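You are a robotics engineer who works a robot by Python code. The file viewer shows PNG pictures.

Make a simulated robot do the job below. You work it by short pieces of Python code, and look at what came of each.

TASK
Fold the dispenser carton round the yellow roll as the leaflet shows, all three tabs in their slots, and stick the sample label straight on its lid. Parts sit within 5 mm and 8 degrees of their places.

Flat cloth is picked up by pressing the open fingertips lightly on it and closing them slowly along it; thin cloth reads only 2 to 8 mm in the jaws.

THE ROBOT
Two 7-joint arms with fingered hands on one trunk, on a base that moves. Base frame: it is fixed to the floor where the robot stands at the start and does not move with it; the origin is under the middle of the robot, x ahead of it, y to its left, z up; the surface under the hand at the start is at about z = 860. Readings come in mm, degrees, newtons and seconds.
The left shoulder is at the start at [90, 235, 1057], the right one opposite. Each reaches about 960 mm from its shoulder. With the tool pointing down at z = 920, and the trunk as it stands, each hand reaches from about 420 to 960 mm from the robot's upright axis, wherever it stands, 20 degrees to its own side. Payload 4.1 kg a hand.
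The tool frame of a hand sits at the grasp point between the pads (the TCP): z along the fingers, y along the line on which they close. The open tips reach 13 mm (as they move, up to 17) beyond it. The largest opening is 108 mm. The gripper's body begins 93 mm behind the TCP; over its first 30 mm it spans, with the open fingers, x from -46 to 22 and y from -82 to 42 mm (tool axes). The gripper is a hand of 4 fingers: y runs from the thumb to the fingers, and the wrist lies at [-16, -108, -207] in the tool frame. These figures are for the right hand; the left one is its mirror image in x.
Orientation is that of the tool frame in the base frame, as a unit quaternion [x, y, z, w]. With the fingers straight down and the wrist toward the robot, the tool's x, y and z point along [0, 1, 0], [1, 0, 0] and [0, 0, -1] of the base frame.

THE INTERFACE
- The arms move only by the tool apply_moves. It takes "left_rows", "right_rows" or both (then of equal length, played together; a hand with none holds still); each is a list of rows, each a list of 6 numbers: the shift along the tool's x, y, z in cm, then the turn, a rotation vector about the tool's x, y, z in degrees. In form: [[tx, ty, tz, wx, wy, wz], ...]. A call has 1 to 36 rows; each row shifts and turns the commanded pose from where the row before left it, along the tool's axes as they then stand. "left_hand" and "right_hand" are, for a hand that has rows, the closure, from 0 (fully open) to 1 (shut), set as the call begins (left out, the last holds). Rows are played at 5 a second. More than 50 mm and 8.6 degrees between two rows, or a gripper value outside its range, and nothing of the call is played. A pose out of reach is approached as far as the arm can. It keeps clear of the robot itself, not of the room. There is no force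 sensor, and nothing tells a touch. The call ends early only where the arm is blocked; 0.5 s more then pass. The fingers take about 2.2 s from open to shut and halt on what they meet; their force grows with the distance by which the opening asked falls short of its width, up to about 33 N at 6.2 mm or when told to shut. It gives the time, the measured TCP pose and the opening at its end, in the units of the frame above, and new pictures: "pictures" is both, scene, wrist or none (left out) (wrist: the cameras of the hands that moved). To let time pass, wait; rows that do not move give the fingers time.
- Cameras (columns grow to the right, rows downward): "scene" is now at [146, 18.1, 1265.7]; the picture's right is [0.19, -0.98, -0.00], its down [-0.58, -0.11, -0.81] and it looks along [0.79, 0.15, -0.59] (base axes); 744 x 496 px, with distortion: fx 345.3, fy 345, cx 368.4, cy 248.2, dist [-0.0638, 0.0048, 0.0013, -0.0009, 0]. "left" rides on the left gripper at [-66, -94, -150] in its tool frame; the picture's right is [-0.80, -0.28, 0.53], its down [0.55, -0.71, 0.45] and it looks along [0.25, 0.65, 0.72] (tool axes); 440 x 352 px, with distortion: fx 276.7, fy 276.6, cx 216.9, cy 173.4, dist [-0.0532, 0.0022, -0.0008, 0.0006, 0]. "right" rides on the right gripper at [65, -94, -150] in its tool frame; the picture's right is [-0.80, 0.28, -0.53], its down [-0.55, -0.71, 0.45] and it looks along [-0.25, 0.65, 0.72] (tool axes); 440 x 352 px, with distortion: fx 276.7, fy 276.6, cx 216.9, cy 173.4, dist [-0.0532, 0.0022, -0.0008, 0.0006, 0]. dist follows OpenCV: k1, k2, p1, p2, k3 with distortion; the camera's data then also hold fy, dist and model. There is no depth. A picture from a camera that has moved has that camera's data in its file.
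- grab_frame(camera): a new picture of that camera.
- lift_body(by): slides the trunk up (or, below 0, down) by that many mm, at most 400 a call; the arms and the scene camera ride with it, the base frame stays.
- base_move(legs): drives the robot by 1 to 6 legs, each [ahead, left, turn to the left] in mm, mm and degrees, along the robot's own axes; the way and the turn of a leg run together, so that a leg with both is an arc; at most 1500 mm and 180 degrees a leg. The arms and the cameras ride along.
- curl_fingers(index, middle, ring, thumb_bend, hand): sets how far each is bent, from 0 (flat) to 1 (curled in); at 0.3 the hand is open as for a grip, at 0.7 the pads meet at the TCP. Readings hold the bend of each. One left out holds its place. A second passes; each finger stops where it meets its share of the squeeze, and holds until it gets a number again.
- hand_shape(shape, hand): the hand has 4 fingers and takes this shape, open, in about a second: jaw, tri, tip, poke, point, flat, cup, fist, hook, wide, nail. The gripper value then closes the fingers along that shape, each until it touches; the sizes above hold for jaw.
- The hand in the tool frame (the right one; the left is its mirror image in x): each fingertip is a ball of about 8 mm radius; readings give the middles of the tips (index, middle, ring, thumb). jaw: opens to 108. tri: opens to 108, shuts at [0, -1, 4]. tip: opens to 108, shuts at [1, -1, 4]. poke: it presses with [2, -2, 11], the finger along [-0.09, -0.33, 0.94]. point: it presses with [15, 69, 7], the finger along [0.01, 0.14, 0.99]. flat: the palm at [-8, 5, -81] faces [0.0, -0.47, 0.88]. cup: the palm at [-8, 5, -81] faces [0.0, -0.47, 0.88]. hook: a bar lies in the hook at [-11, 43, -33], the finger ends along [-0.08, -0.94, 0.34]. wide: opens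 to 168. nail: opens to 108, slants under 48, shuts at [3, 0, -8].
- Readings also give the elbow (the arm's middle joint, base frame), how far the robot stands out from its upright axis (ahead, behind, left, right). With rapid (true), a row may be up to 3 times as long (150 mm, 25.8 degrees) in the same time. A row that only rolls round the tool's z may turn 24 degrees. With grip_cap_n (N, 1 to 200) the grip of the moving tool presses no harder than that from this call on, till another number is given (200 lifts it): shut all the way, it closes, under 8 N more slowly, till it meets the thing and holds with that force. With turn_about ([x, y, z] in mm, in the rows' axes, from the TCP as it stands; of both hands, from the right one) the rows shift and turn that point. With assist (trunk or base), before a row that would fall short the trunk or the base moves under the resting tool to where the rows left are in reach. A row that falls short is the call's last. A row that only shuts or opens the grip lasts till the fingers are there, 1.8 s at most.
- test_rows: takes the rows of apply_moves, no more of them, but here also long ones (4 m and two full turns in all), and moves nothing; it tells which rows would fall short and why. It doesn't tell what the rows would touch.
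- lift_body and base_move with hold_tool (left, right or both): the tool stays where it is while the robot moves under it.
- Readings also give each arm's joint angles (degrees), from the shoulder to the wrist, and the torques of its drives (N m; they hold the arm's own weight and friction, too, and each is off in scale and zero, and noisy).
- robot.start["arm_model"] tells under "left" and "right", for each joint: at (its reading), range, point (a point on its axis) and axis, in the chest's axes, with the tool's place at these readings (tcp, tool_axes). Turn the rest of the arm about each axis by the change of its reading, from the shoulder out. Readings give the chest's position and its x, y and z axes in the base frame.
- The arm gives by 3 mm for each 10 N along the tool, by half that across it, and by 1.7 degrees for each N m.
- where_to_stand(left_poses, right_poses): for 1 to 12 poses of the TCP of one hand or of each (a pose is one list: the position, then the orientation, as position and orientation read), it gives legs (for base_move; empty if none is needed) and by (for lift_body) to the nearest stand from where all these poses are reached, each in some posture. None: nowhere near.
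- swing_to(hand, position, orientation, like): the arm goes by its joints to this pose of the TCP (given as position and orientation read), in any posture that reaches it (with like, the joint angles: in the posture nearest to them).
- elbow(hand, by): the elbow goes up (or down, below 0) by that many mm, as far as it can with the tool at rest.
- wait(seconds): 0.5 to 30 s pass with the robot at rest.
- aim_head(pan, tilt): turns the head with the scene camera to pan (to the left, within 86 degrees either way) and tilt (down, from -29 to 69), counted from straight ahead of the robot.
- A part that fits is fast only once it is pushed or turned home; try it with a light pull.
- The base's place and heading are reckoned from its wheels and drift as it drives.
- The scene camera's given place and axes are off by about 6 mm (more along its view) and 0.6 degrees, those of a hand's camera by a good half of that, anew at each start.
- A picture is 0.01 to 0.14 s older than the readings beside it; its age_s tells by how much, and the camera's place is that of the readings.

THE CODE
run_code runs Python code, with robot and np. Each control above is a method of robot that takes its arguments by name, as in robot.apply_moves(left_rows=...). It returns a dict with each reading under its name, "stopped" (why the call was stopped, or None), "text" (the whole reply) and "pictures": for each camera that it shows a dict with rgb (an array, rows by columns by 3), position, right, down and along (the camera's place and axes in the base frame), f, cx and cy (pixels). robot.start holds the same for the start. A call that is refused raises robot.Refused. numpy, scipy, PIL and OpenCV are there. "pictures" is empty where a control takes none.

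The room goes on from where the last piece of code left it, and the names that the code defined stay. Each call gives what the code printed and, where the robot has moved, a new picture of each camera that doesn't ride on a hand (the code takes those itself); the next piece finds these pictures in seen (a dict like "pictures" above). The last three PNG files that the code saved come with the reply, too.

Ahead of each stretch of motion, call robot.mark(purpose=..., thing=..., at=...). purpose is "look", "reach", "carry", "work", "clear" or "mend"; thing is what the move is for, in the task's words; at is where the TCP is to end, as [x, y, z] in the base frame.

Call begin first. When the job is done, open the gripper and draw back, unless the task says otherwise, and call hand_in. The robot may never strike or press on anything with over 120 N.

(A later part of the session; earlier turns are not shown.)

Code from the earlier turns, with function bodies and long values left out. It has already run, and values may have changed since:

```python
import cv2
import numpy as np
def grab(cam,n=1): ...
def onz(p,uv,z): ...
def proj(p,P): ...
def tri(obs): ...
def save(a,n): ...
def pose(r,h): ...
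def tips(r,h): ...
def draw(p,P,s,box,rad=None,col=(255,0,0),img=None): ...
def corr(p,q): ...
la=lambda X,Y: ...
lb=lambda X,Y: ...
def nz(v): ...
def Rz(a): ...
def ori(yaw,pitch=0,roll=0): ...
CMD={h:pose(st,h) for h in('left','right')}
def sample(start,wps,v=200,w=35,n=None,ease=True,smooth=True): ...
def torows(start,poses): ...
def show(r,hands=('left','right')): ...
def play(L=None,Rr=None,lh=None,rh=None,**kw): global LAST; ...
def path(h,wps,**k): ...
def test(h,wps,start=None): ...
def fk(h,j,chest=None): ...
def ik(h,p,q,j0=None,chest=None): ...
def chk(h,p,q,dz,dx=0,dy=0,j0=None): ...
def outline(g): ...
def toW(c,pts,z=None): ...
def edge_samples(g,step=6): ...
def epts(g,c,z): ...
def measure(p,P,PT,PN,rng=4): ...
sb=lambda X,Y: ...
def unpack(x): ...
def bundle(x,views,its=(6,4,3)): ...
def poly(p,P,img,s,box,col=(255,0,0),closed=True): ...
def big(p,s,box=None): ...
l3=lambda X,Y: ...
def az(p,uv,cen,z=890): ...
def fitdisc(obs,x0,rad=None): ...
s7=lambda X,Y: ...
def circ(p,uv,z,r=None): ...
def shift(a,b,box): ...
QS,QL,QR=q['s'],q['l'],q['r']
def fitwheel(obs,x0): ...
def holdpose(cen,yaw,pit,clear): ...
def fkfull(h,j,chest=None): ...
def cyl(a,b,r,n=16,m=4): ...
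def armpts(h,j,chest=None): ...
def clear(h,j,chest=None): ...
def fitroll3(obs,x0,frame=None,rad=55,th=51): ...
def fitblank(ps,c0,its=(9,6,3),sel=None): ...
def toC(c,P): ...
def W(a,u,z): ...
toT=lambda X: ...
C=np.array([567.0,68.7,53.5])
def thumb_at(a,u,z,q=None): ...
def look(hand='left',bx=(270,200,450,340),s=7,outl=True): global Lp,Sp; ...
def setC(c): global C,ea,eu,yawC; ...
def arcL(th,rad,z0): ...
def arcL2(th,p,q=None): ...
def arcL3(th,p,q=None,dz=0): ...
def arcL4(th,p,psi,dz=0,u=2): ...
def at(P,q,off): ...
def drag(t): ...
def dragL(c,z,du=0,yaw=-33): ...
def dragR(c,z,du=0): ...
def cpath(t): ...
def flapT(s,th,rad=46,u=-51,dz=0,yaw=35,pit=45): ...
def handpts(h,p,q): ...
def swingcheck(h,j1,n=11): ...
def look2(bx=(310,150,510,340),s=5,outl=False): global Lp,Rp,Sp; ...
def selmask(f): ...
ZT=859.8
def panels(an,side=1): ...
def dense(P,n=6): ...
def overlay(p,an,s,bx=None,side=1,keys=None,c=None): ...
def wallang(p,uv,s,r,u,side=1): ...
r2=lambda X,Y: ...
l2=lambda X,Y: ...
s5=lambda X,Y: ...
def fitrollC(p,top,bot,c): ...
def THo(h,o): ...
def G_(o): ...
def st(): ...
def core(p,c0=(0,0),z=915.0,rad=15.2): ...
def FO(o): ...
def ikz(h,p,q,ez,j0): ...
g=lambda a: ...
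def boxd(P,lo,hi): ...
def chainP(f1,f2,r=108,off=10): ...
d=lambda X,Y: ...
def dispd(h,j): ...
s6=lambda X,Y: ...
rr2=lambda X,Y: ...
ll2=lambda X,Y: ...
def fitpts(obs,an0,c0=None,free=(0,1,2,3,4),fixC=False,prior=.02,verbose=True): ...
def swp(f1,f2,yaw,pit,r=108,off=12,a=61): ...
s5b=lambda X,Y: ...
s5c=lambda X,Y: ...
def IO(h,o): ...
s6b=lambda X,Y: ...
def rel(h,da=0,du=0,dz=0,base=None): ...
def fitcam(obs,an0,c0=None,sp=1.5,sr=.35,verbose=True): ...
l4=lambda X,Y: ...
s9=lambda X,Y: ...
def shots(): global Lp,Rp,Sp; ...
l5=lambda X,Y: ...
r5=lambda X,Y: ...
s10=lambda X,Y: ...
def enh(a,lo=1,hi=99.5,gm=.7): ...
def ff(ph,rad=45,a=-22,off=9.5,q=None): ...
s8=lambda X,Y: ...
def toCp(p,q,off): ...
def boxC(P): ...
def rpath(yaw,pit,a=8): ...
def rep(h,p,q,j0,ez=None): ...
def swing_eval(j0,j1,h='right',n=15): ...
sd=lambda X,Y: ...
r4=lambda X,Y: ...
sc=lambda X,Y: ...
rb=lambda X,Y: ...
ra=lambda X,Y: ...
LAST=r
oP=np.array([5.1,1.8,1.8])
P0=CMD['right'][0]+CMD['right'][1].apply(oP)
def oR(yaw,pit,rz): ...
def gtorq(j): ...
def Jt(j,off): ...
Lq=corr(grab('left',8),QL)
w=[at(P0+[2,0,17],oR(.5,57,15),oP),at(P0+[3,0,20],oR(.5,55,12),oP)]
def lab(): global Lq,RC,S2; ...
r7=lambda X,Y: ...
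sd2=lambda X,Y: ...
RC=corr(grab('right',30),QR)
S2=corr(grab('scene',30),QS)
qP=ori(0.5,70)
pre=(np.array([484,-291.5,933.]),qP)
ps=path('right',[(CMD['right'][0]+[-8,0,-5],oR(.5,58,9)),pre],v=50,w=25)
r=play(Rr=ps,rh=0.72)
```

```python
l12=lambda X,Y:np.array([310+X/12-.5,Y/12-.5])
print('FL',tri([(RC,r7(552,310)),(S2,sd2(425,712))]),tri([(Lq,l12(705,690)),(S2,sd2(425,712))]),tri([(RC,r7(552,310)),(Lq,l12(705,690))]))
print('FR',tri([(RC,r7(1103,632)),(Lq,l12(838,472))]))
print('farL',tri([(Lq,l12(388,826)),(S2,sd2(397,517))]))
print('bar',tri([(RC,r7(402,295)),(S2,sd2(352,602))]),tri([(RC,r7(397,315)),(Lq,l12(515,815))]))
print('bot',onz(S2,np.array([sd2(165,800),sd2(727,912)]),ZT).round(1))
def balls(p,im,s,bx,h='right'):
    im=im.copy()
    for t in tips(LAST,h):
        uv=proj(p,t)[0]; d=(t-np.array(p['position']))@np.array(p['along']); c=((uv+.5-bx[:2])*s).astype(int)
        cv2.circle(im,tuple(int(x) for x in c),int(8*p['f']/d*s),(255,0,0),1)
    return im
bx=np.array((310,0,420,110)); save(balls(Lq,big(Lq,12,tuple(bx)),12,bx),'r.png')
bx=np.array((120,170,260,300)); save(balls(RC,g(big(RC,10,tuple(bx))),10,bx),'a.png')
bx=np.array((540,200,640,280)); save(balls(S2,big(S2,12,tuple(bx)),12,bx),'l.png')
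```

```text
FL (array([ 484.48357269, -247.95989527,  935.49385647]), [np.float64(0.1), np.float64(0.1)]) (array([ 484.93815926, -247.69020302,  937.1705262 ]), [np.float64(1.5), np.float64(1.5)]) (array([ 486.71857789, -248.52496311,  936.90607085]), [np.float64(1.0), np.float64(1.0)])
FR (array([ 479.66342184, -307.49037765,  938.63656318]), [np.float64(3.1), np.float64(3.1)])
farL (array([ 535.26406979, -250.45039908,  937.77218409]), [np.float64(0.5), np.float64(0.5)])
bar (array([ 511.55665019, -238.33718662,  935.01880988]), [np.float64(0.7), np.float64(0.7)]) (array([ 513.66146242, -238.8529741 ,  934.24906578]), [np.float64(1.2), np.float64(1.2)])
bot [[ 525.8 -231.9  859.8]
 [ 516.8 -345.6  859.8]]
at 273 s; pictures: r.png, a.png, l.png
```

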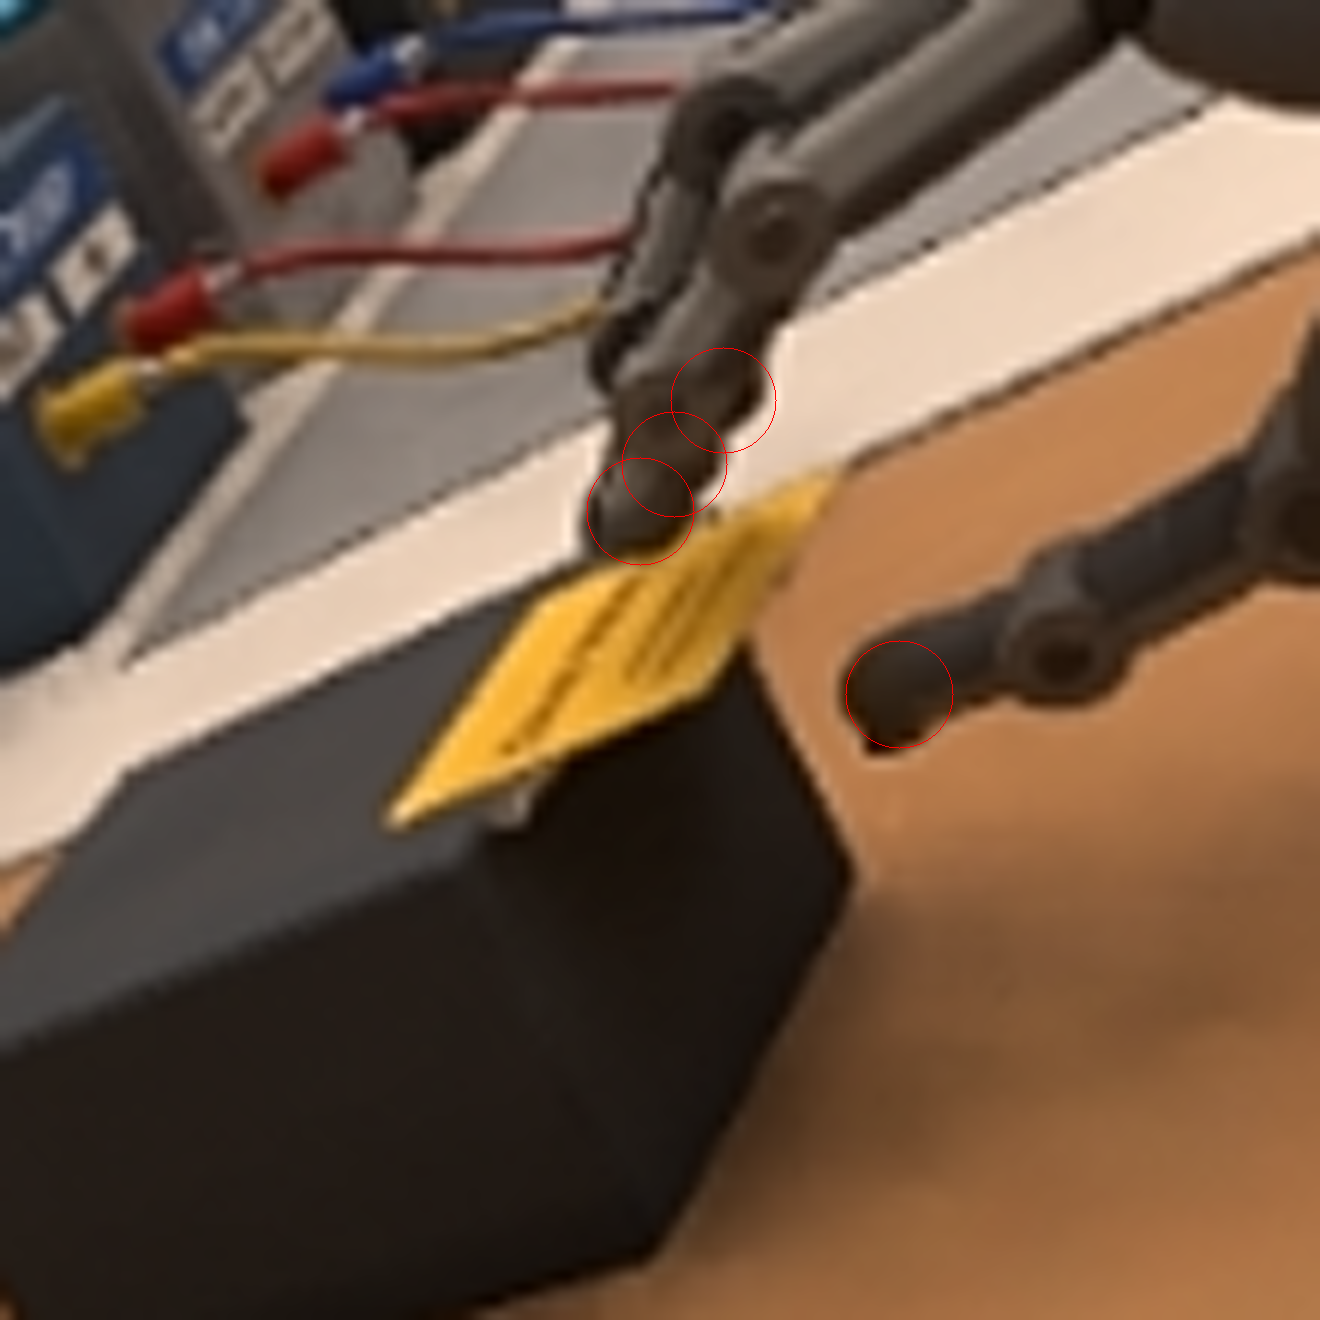

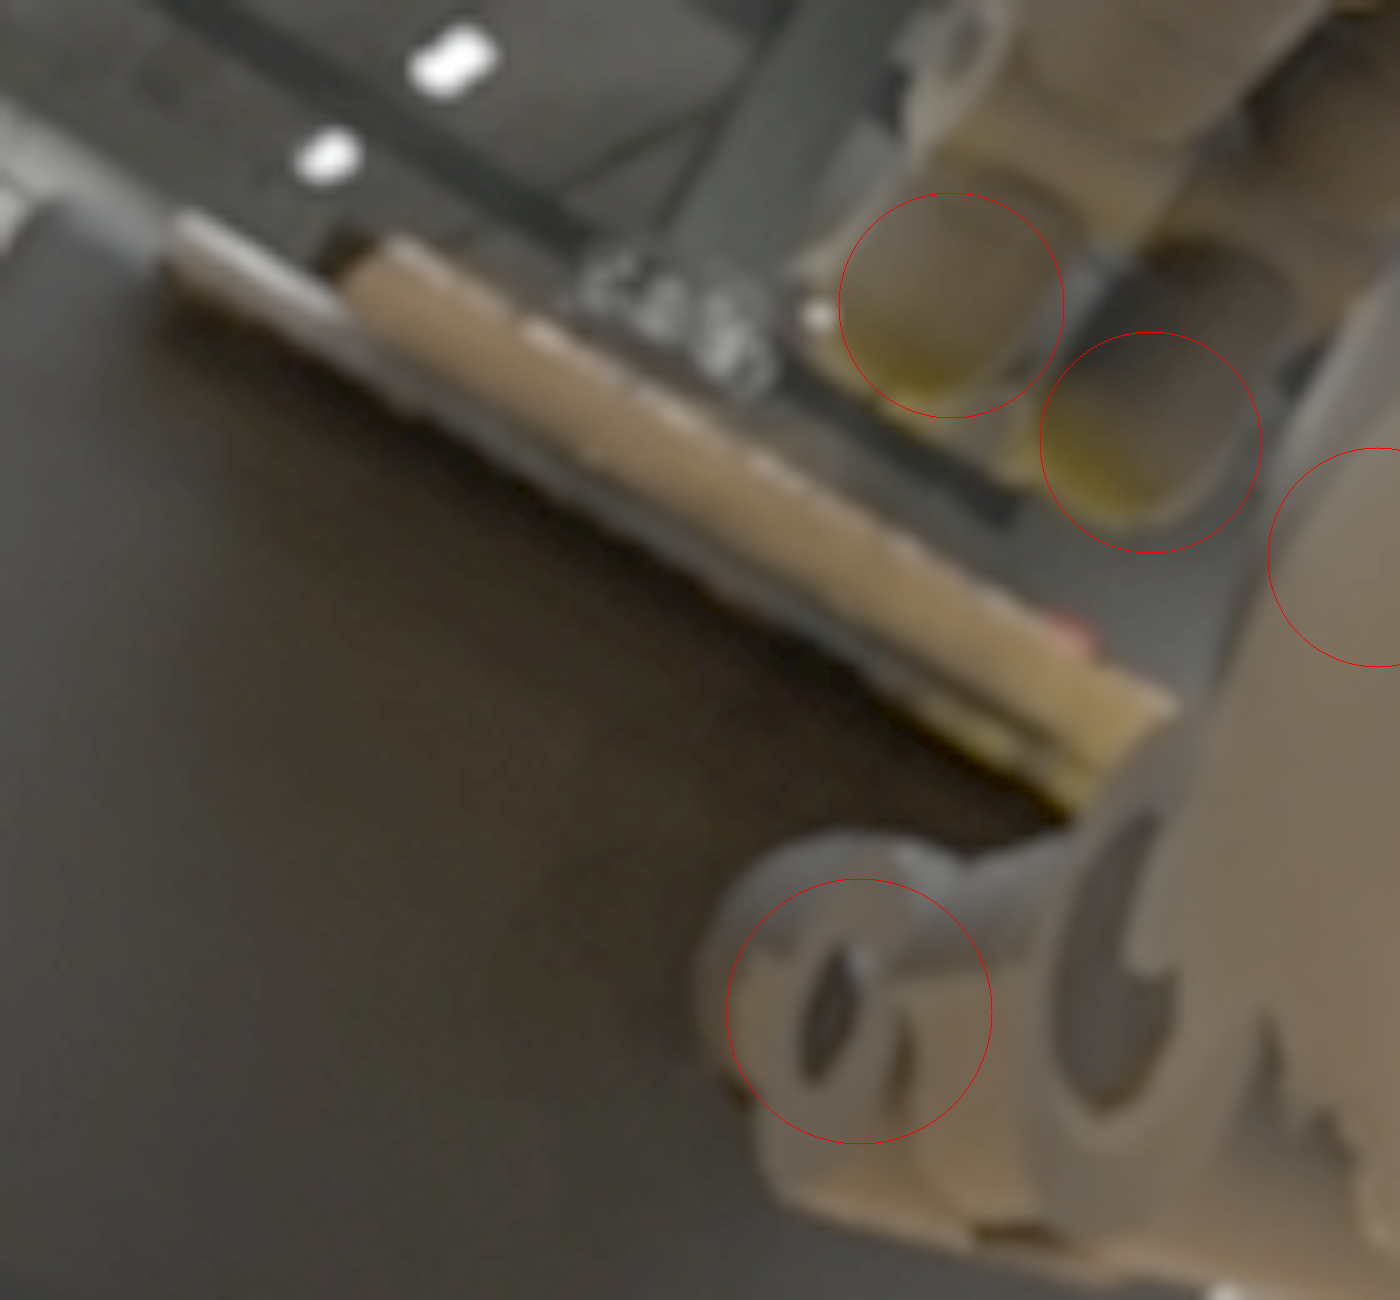

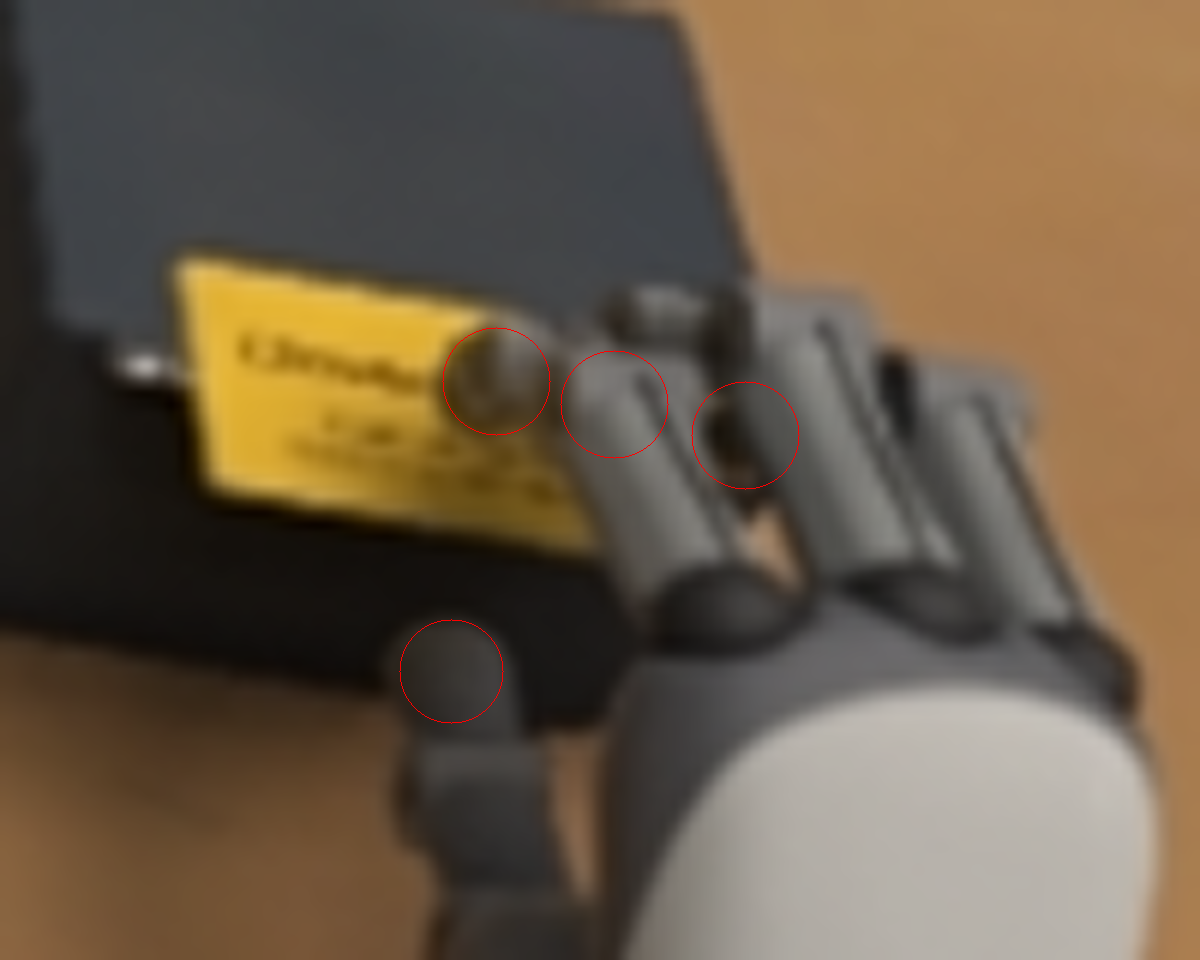

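```python
oLm=np.array([10,32,4.])   # left middle finger at opening 48
top=931.0
for yaw,pit in[(-60,35),(-72,35),(-72,25)]:
    qH=ori(yaw,pit)
    wp=[at([535,20,1030],ori((-48+yaw)/2,30),oLm),at([570,-200,1000],qH,oLm),at([578,-266,top+22],qH,oLm),at([578,-266,top+2],qH,oLm)]
    ps=path('left',wp,v=200,w=30)
    j=np.array(LAST['left_joint angles'])
    for p,q in ps: j,e=ik('left',p,q,j)
    A=armpts('left',j); print(yaw,pit,j.round(),e,{k:int(v[:,2].min()) for k,v in A.items()},A['cam'].mean(0).round())
    test('left',ps)
print(onz(S2,np.array([sd2(250,217),sd2(815,315),sd2(295,572)]),930).round())
```

```text
-60 35 [ 69.  16. -84.  70. -13.  -8.  90.] 0.0003670830023125313 {'fore': 927, 'j6': 908, 'j7': 956, 'elb': 1000, 'cam': 969} [ 417. -138.  987.]
every row is in reach
left fingertips at the last pose, as now bent (base frame): [[560.0, -273.0, 935.0], [576.0, -264.0, 935.0], [591.0, -253.0, 939.0], [544.0, -225.0, 902.0]]
-72 35 [ 70.  16. -84.  61.  -7.  11.  82.] 0.00025428461428588265 {'fore': 928, 'j6': 908, 'j7': 956, 'elb': 1007, 'cam': 969} [ 447. -107.  987.]
every row is in reach
left fingertips at the last pose, as now bent (base frame): [[559.0, -269.0, 935.0], [576.0, -264.0, 935.0], [593.0, -257.0, 939.0], [554.0, -220.0, 902.0]]
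-72 25 [  83.   16. -100.   61.   -1.   11.   92.] 0.00019643190591311213 {'fore': 973, 'j6': 948, 'j7': 983, 'elb': 1080, 'cam': 1001} [ 451. -119. 1019.]
every row is in reach
left fingertips at the last pose, as now bent (base frame): [[559.0, -269.0, 935.0], [576.0, -263.0, 935.0], [593.0, -257.0, 939.0], [552.0, -215.0, 911.0]]
[[ 633. -239.  930.]
 [ 625. -356.  930.]
 [ 523. -232.  930.]]
at 273 s; pictures: scene
```

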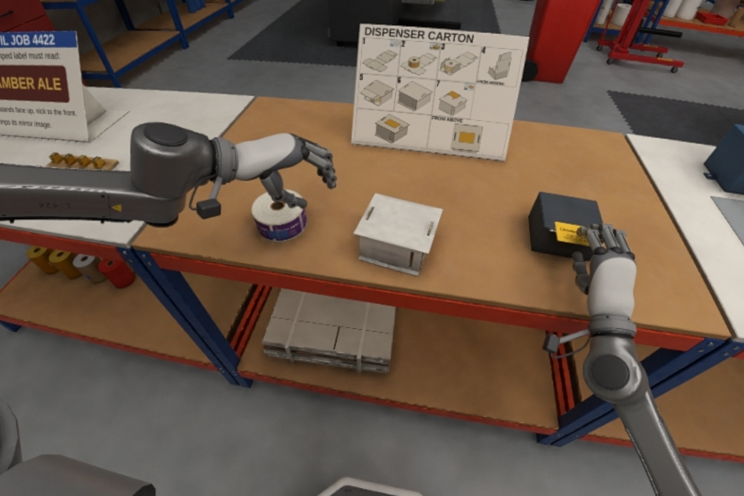

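```python
def armC(h,j): return {k:int(min(boxd(toC(C,v),[-72,-72,0],[72,63,72]),999)) for k,v in armpts(h,j).items()}
AR=np.vstack(list(armpts('right',np.array(LAST['right_joint angles'])).values()))
for yaw,pit in[(-62,15),(-62,8)]:
    qH=ori(yaw,pit)
    wp=[at([535,20,1030],ori((-48+yaw)/2,22),oLm),at([570,-215,995],qH,oLm),at([578,-268,top+22],qH,oLm),at([578,-268,top+2],qH,oLm)]
    ps=path('left',wp,v=200,w=30)
    for ez in (1080,1200):
        j=np.array(LAST['left_joint angles'])
        for p,q in ps: j,e=ikz('left',p,q,ez,j)
        A=armpts('left',j); AL=np.vstack(list(A.values()))
        print(yaw,pit,ez,j,e,armC('left',j),int(np.linalg.norm(AL[:,None]-AR[None],axis=2).min()))
    test('left',ps)
```

```text
-62 15 1080 [ 70.  10. -65.  75.  53. -42.  18.] 0.0 {'fore': 109, 'j6': 140, 'j7': 126, 'elb': 128, 'cam': 155} 152
-62 15 1200 [ 90.  15. -99.  76.  56. -18.  47.] 0.0 {'fore': 113, 'j6': 94, 'j7': 129, 'elb': 215, 'cam': 157} 146
every row is in reach
left fingertips at the last pose, as now bent (base frame): [[560.0, -274.0, 935.0], [575.0, -265.0, 935.0], [591.0, -257.0, 940.0], [541.0, -219.0, 921.0]]
-62 8 1080 [ 71.   5. -58.  70.  55. -54.  11.] 0.0 {'fore': 122, 'j6': 171, 'j7': 148, 'elb': 126, 'cam': 180} 159
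-62 8 1200 [ 90.  13. -91.  72.  74. -30.  28.] 0.0 {'fore': 158, 'j6': 154, 'j7': 145, 'elb': 215, 'cam': 178} 163
every row is in reach
left fingertips at the last pose, as now bent (base frame): [[560.0, -274.0, 936.0], [576.0, -265.0, 936.0], [592.0, -257.0, 940.0], [541.0, -218.0, 929.0]]
at 273 s; pictures: scene
```

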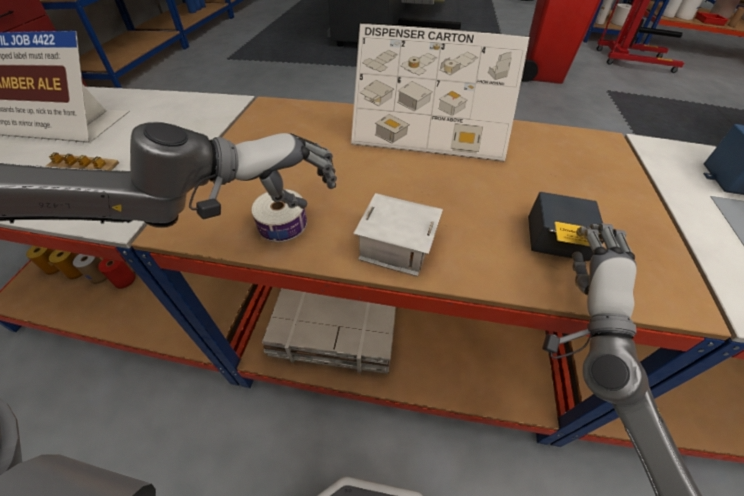

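```python
qH=ori(-62,15)
wp=[at([535,20,1030],ori(-55,22),oLm),at([570,-215,995],qH,oLm),at([578,-266,top+22],qH,oLm)]
ps=path('left',wp,v=200,w=30); ps+=sample(ps[-1],[at([578,-266,top+3],qH,oLm)],n=3,ease=False)
gp=(np.array([486.3,-286.7,938.]),ori(-4,70))
Rr=[CMD['right']]*(len(ps)-4)+path('right',[gp],n=4)
robot.mark(purpose='reach',thing='hold the label dispenser steady',at=list(ps[-1][0]))
r=play(L=ps,Rr=Rr); print(tips(r,'left').round(1),tips(r,'right').round(1),r['left_joint torques'],r['right_joint torques'])
RC=corr(grab('right',8),QR); S2=corr(grab('scene',6),QS); Lq=corr(grab('left',8),QL)
save(g(big(RC,7,(80,150,290,352))),'a.png'); save(big(S2,10,(515,170,645,285)),'l.png'); save(g(big(Lq,4)),'r.png')
```

```text
left [ 555.1 -243.2  939.1] err [ 0.9 -0.7  9.5] [-0.6 -0.5  0.3] open 44.9 jaw j [98.3, 14.6, -116.0, 71.1, 18.8, -2.4, 98.0] elb [339.4, 175.9, 1249.4]
right [ 486.5 -288.1  939.9] err [ 0.2 -1.4  1.9] [ 0.3 -0.2 -0.1] open 31.0 jaw j [-3.5, 24.0, -10.2, 105.1, -99.9, -20.8, 119.5] elb [-56.2, -391.1, 848.3]
[[ 562.2 -272.7  943.1]
 [ 577.4 -263.8  944.2]
 [ 593.4 -256.   947.2]
 [ 543.8 -217.8  928. ]] [[ 498.7 -281.2  961. ]
 [ 496.6 -299.   960.3]
 [ 491.5 -317.1  961. ]
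 [ 480.9 -289.1  916.1]] [19.31, 4.74, 3.22, -1.32, -0.11, -0.11, -0.23] [7.7, 7.73, 3.76, 9.24, 0.06, -0.56, 0.13]
at 276 s; pictures: scene, a.png, l.png, r.png
```

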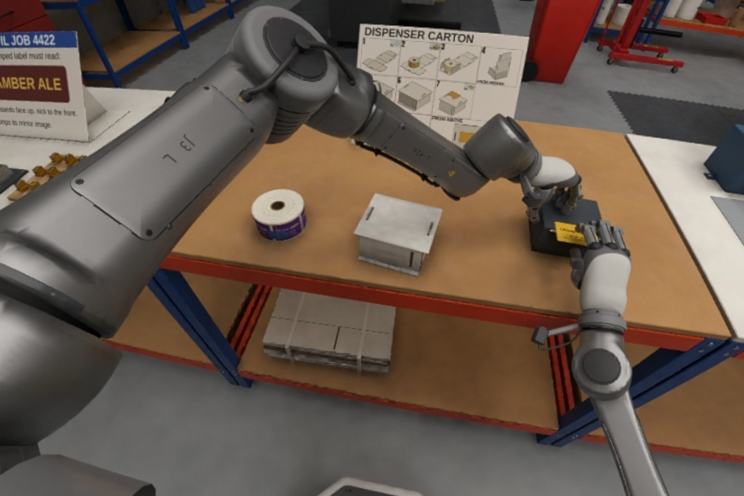

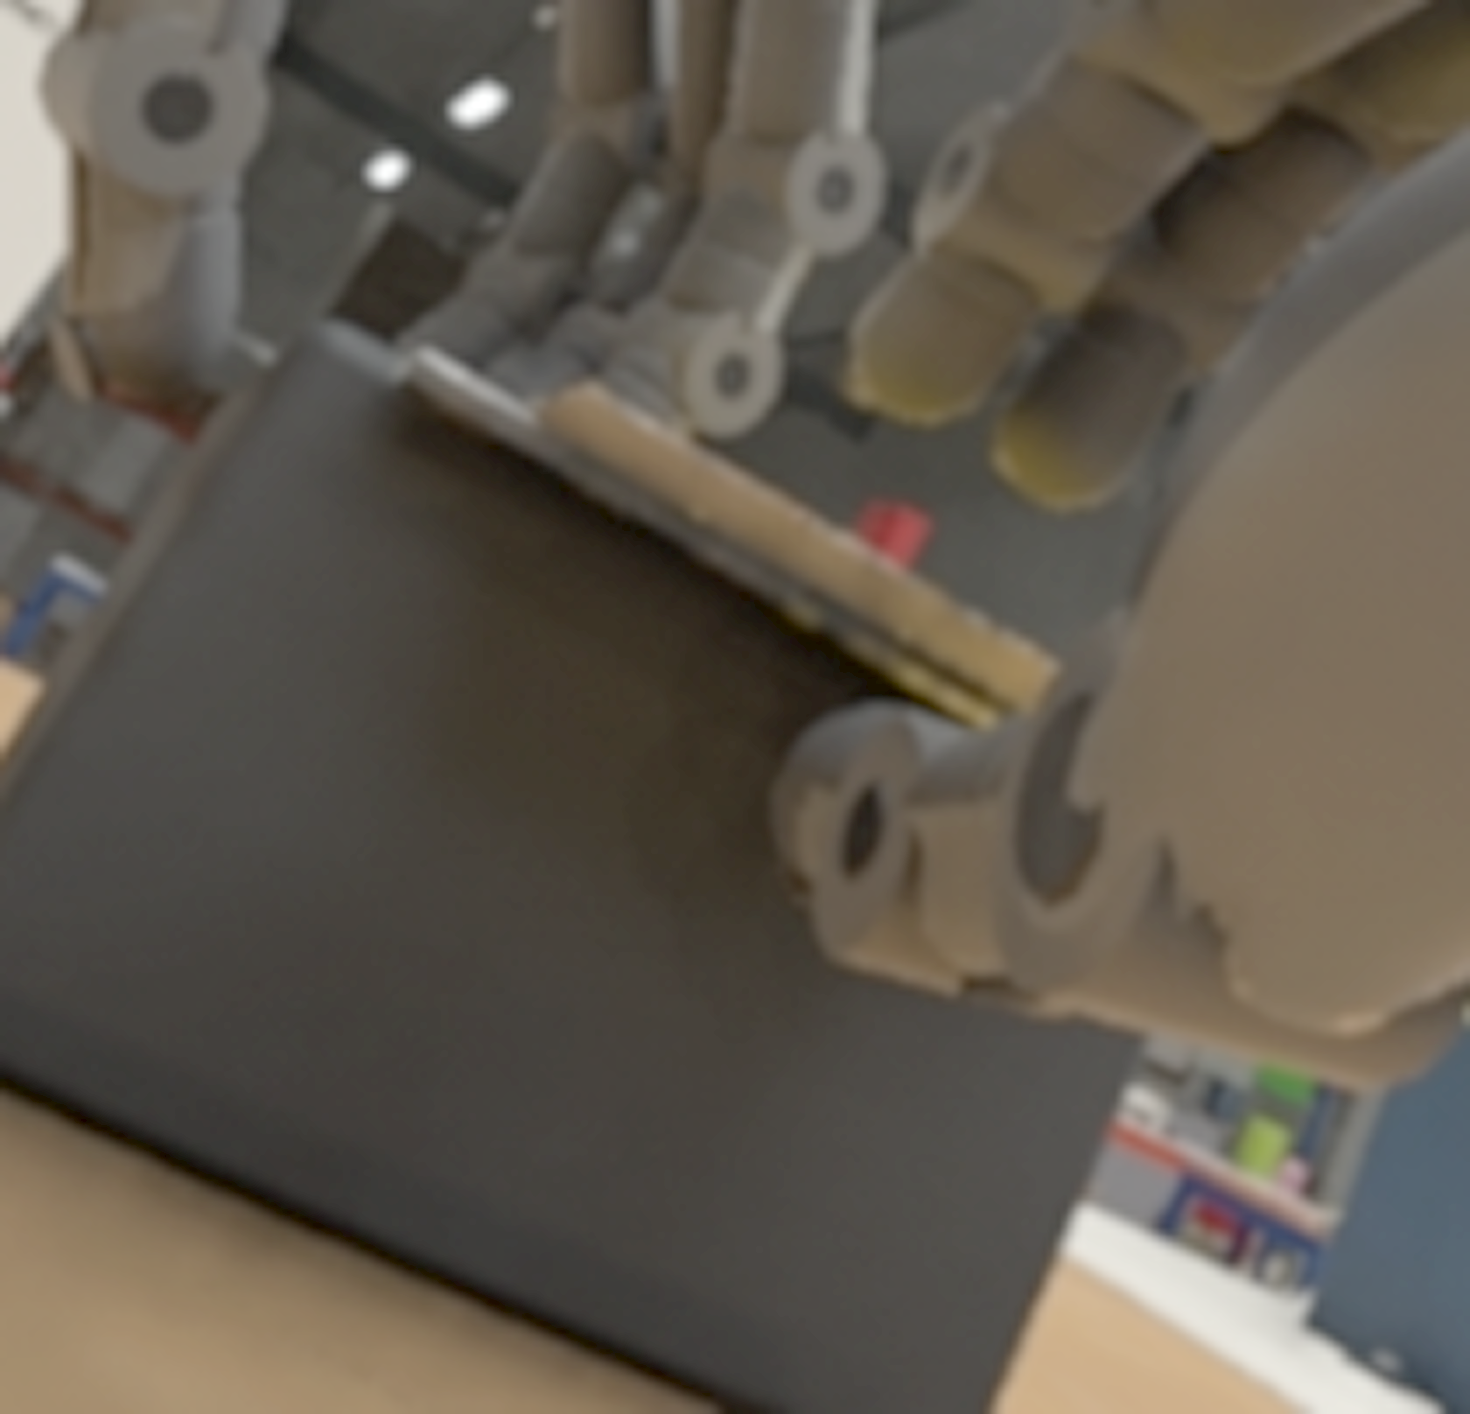

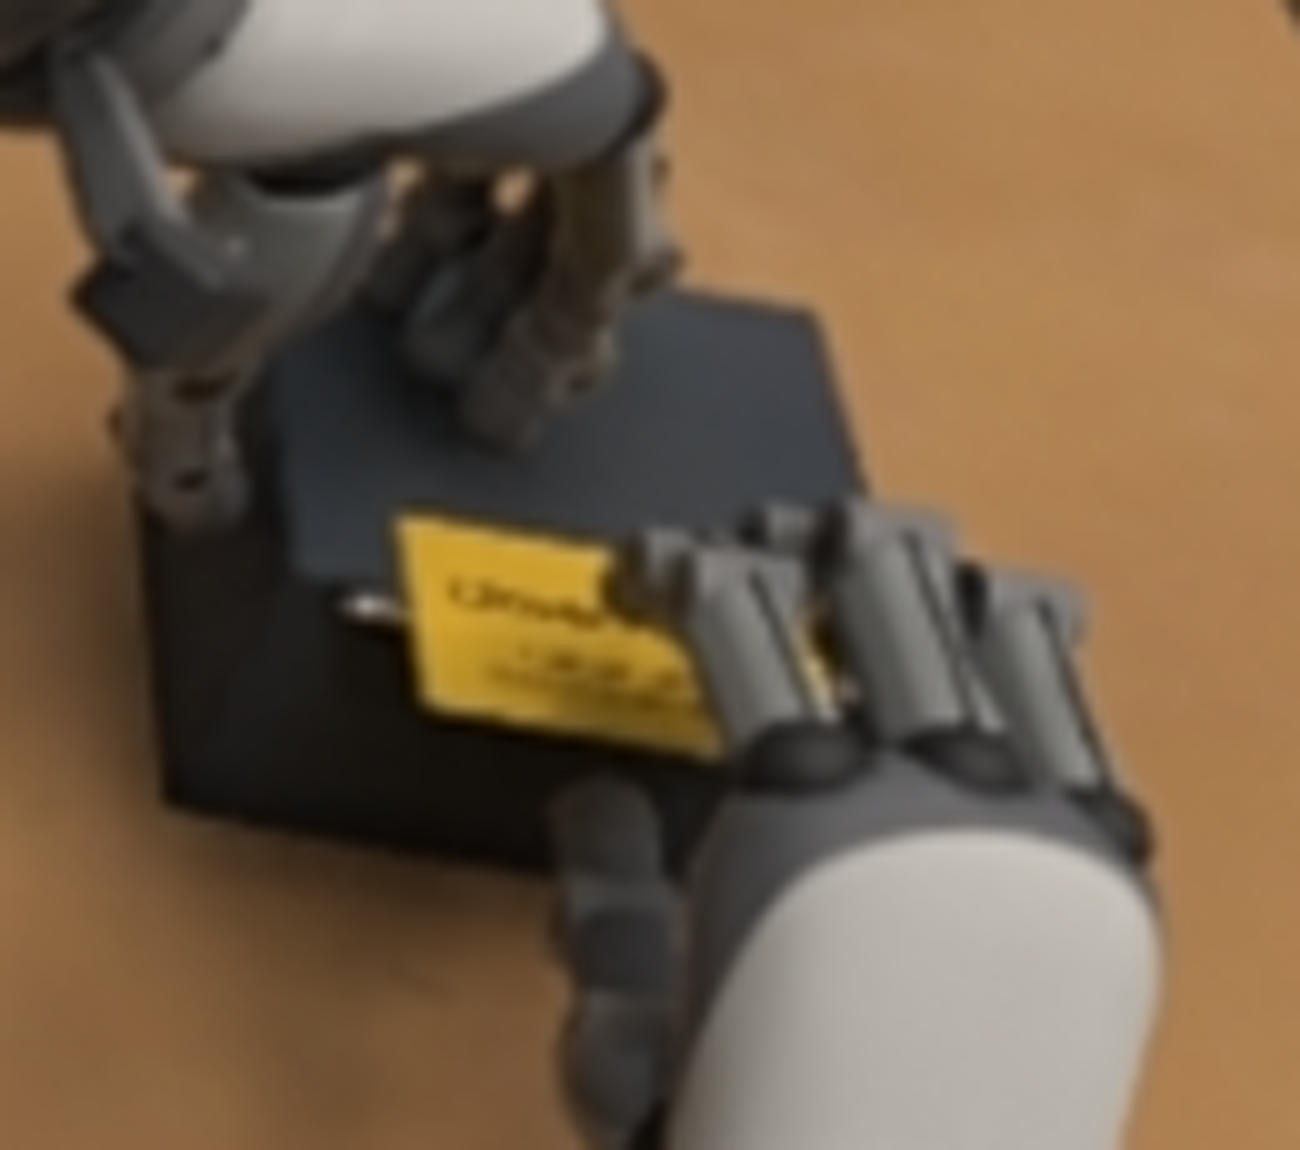

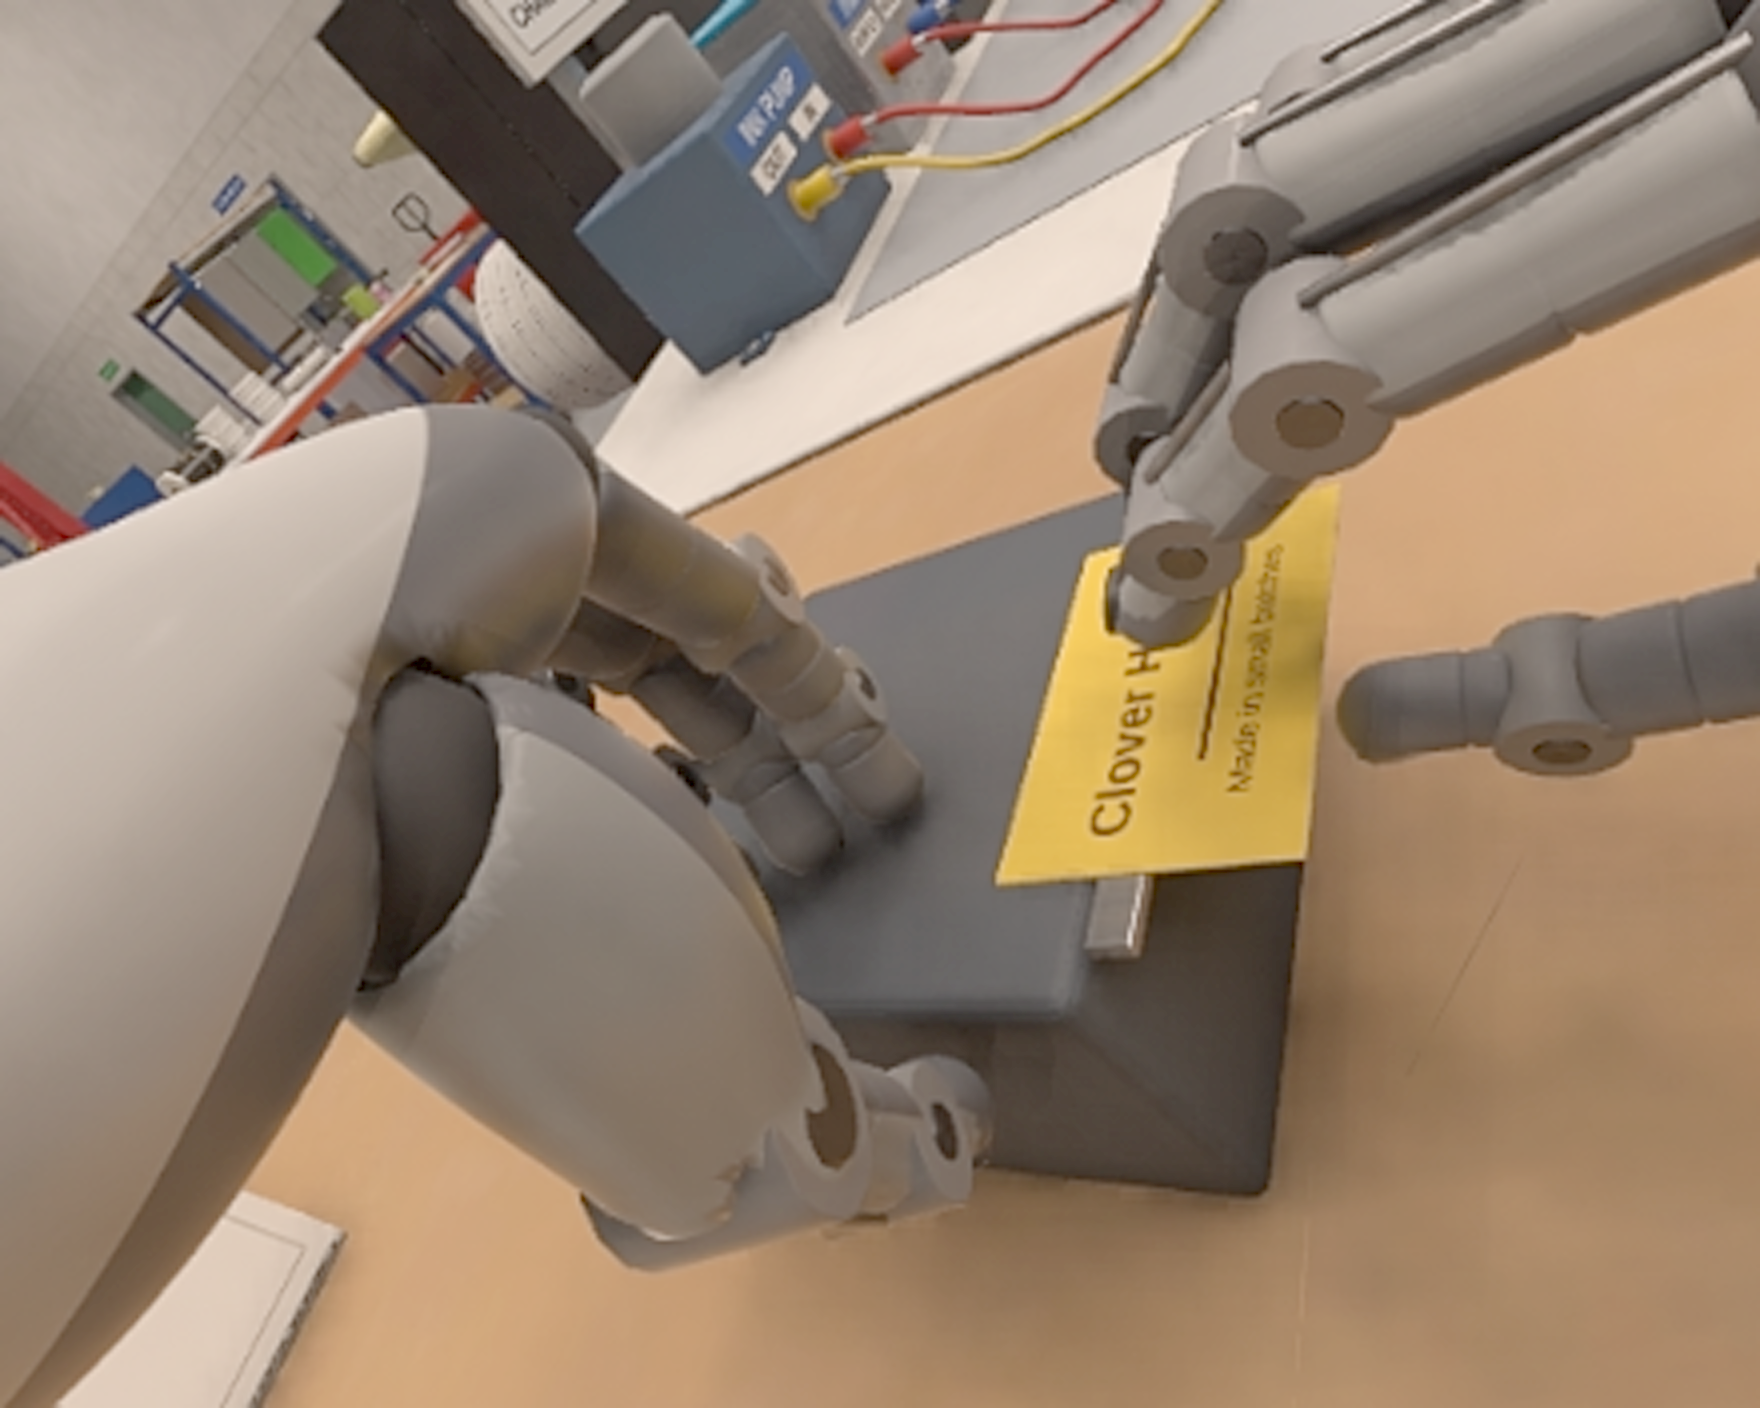

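```python
print(tri([(Lq,r4(1303,858)),(RC,r7(592,382))]),tri([(Lq,r4(1303,858)),(S2,sd2(425,712))]),tri([(Lq,r4(997,884)),(S2,sd2(397,517))]))
for z in(935,937): 
    P=onz(Lq,np.array([r4(997,884),r4(1087,553),r4(1339,483),r4(1303,858),r4(1148,876),r4(1092,880)]),z); print(P.round(1).tolist(),np.linalg.norm(P[0]-P[1]).round(1),np.linalg.norm(P[2]-P[3]).round(1),np.linalg.norm(P[0]-P[3]).round(1))
bx=np.array((240,90,440,290)); save(balls(Lq,g(big(Lq,7,tuple(bx))),7,bx),'r.png')
```

```text
(array([ 485.75276362, -250.14333373,  935.53854214]), [np.float64(0.2), np.float64(0.2)]) (array([ 485.88784186, -249.73052987,  934.59617037]), [np.float64(0.7), np.float64(0.7)]) (array([ 532.3344847 , -249.67245329,  939.73646983]), [np.float64(0.2), np.float64(0.2)])
[[536.3, -253.3, 935.0], [532.5, -331.3, 935.0], [481.5, -326.9, 935.0], [486.0, -250.2, 935.0], [509.0, -250.8, 935.0], [518.5, -251.5, 935.0]] 78.0 76.8 50.4
[[534.7, -251.9, 937.0], [530.9, -328.5, 937.0], [480.8, -324.2, 937.0], [485.2, -248.8, 937.0], [507.8, -249.4, 937.0], [517.1, -250.1, 937.0]] 76.8 75.5 49.6
at 276 s; pictures: r.png
```

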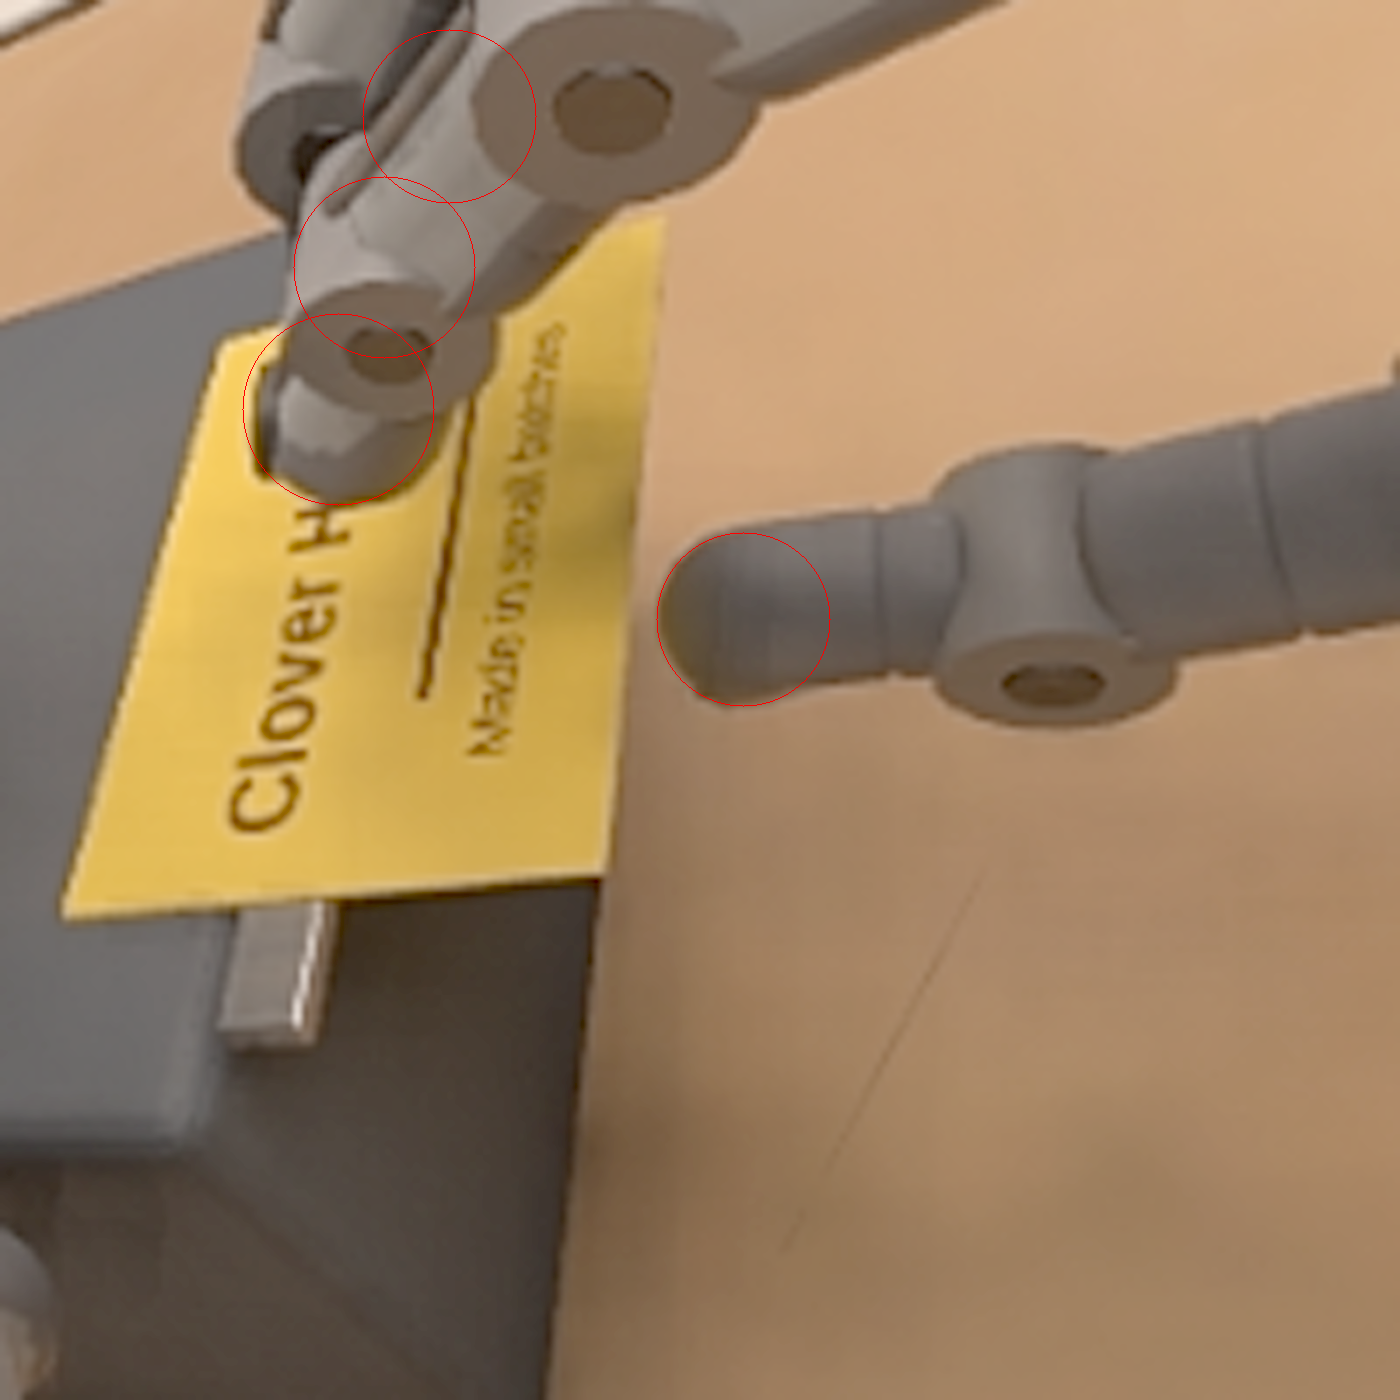

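```python
gp=(np.array([488.3,-286.7,937.3]),ori(-3.2,70))
robot.mark(purpose='reach',thing='sample label',at=list(gp[0]))
r=play(Rr=[gp],grip_cap_n=20)
r=robot.curl_fingers(index=.73,middle=.73,thumb_bend=.73,hand='right'); LAST=r; show(r,('right',)); print(tips(r,'right').round(1),r['right_bend'],r['right_fingertips'],r['right_joint torques'])
def lab():
    global RC,S2,Lq
    RC=corr(grab('right',8),QR); S2=corr(grab('scene',6),QS); Lq=corr(grab('left',8),QL)
    save(g(big(RC,7,(80,150,290,352))),'a.png'); save(g(big(Lq,6,(220,60,440,310))),'r.png')
lab()
```

```text
right [ 489.2 -288.4  937.9] err [ 0.9 -1.7  0.6] [ 0.3 -0.2 -0.2] open 31.0 jaw j [-3.1, 24.8, -10.5, 104.6, -100.2, -20.9, 120.7] elb [-55.9, -394.1, 849.1]
right [ 490.  -288.5  939.2] err [ 1.7 -1.8  1.9] [ 0.4 -0.2 -0.1] open 0.0 fingers j [-3.0, 24.8, -10.6, 104.4, -100.3, -21.0, 120.9] elb [-52.2, -395.5, 849.4]
[[ 494.2 -279.8  942.9]
 [ 491.1 -298.7  944.1]
 [ 495.4 -317.4  960.3]
 [ 489.9 -287.6  932.3]] [0.71, 0.72, 0.59, 0.68] [[9.0, 4.7, 2.2], [-10.1, 5.2, -0.1], [-28.4, 22.4, -0.6], [0.8, -6.6, 2.2]] [8.01, 8.07, 4.24, 8.54, 0.25, -0.15, 0.03]
at 279 s; pictures: scene, a.png, r.png
```

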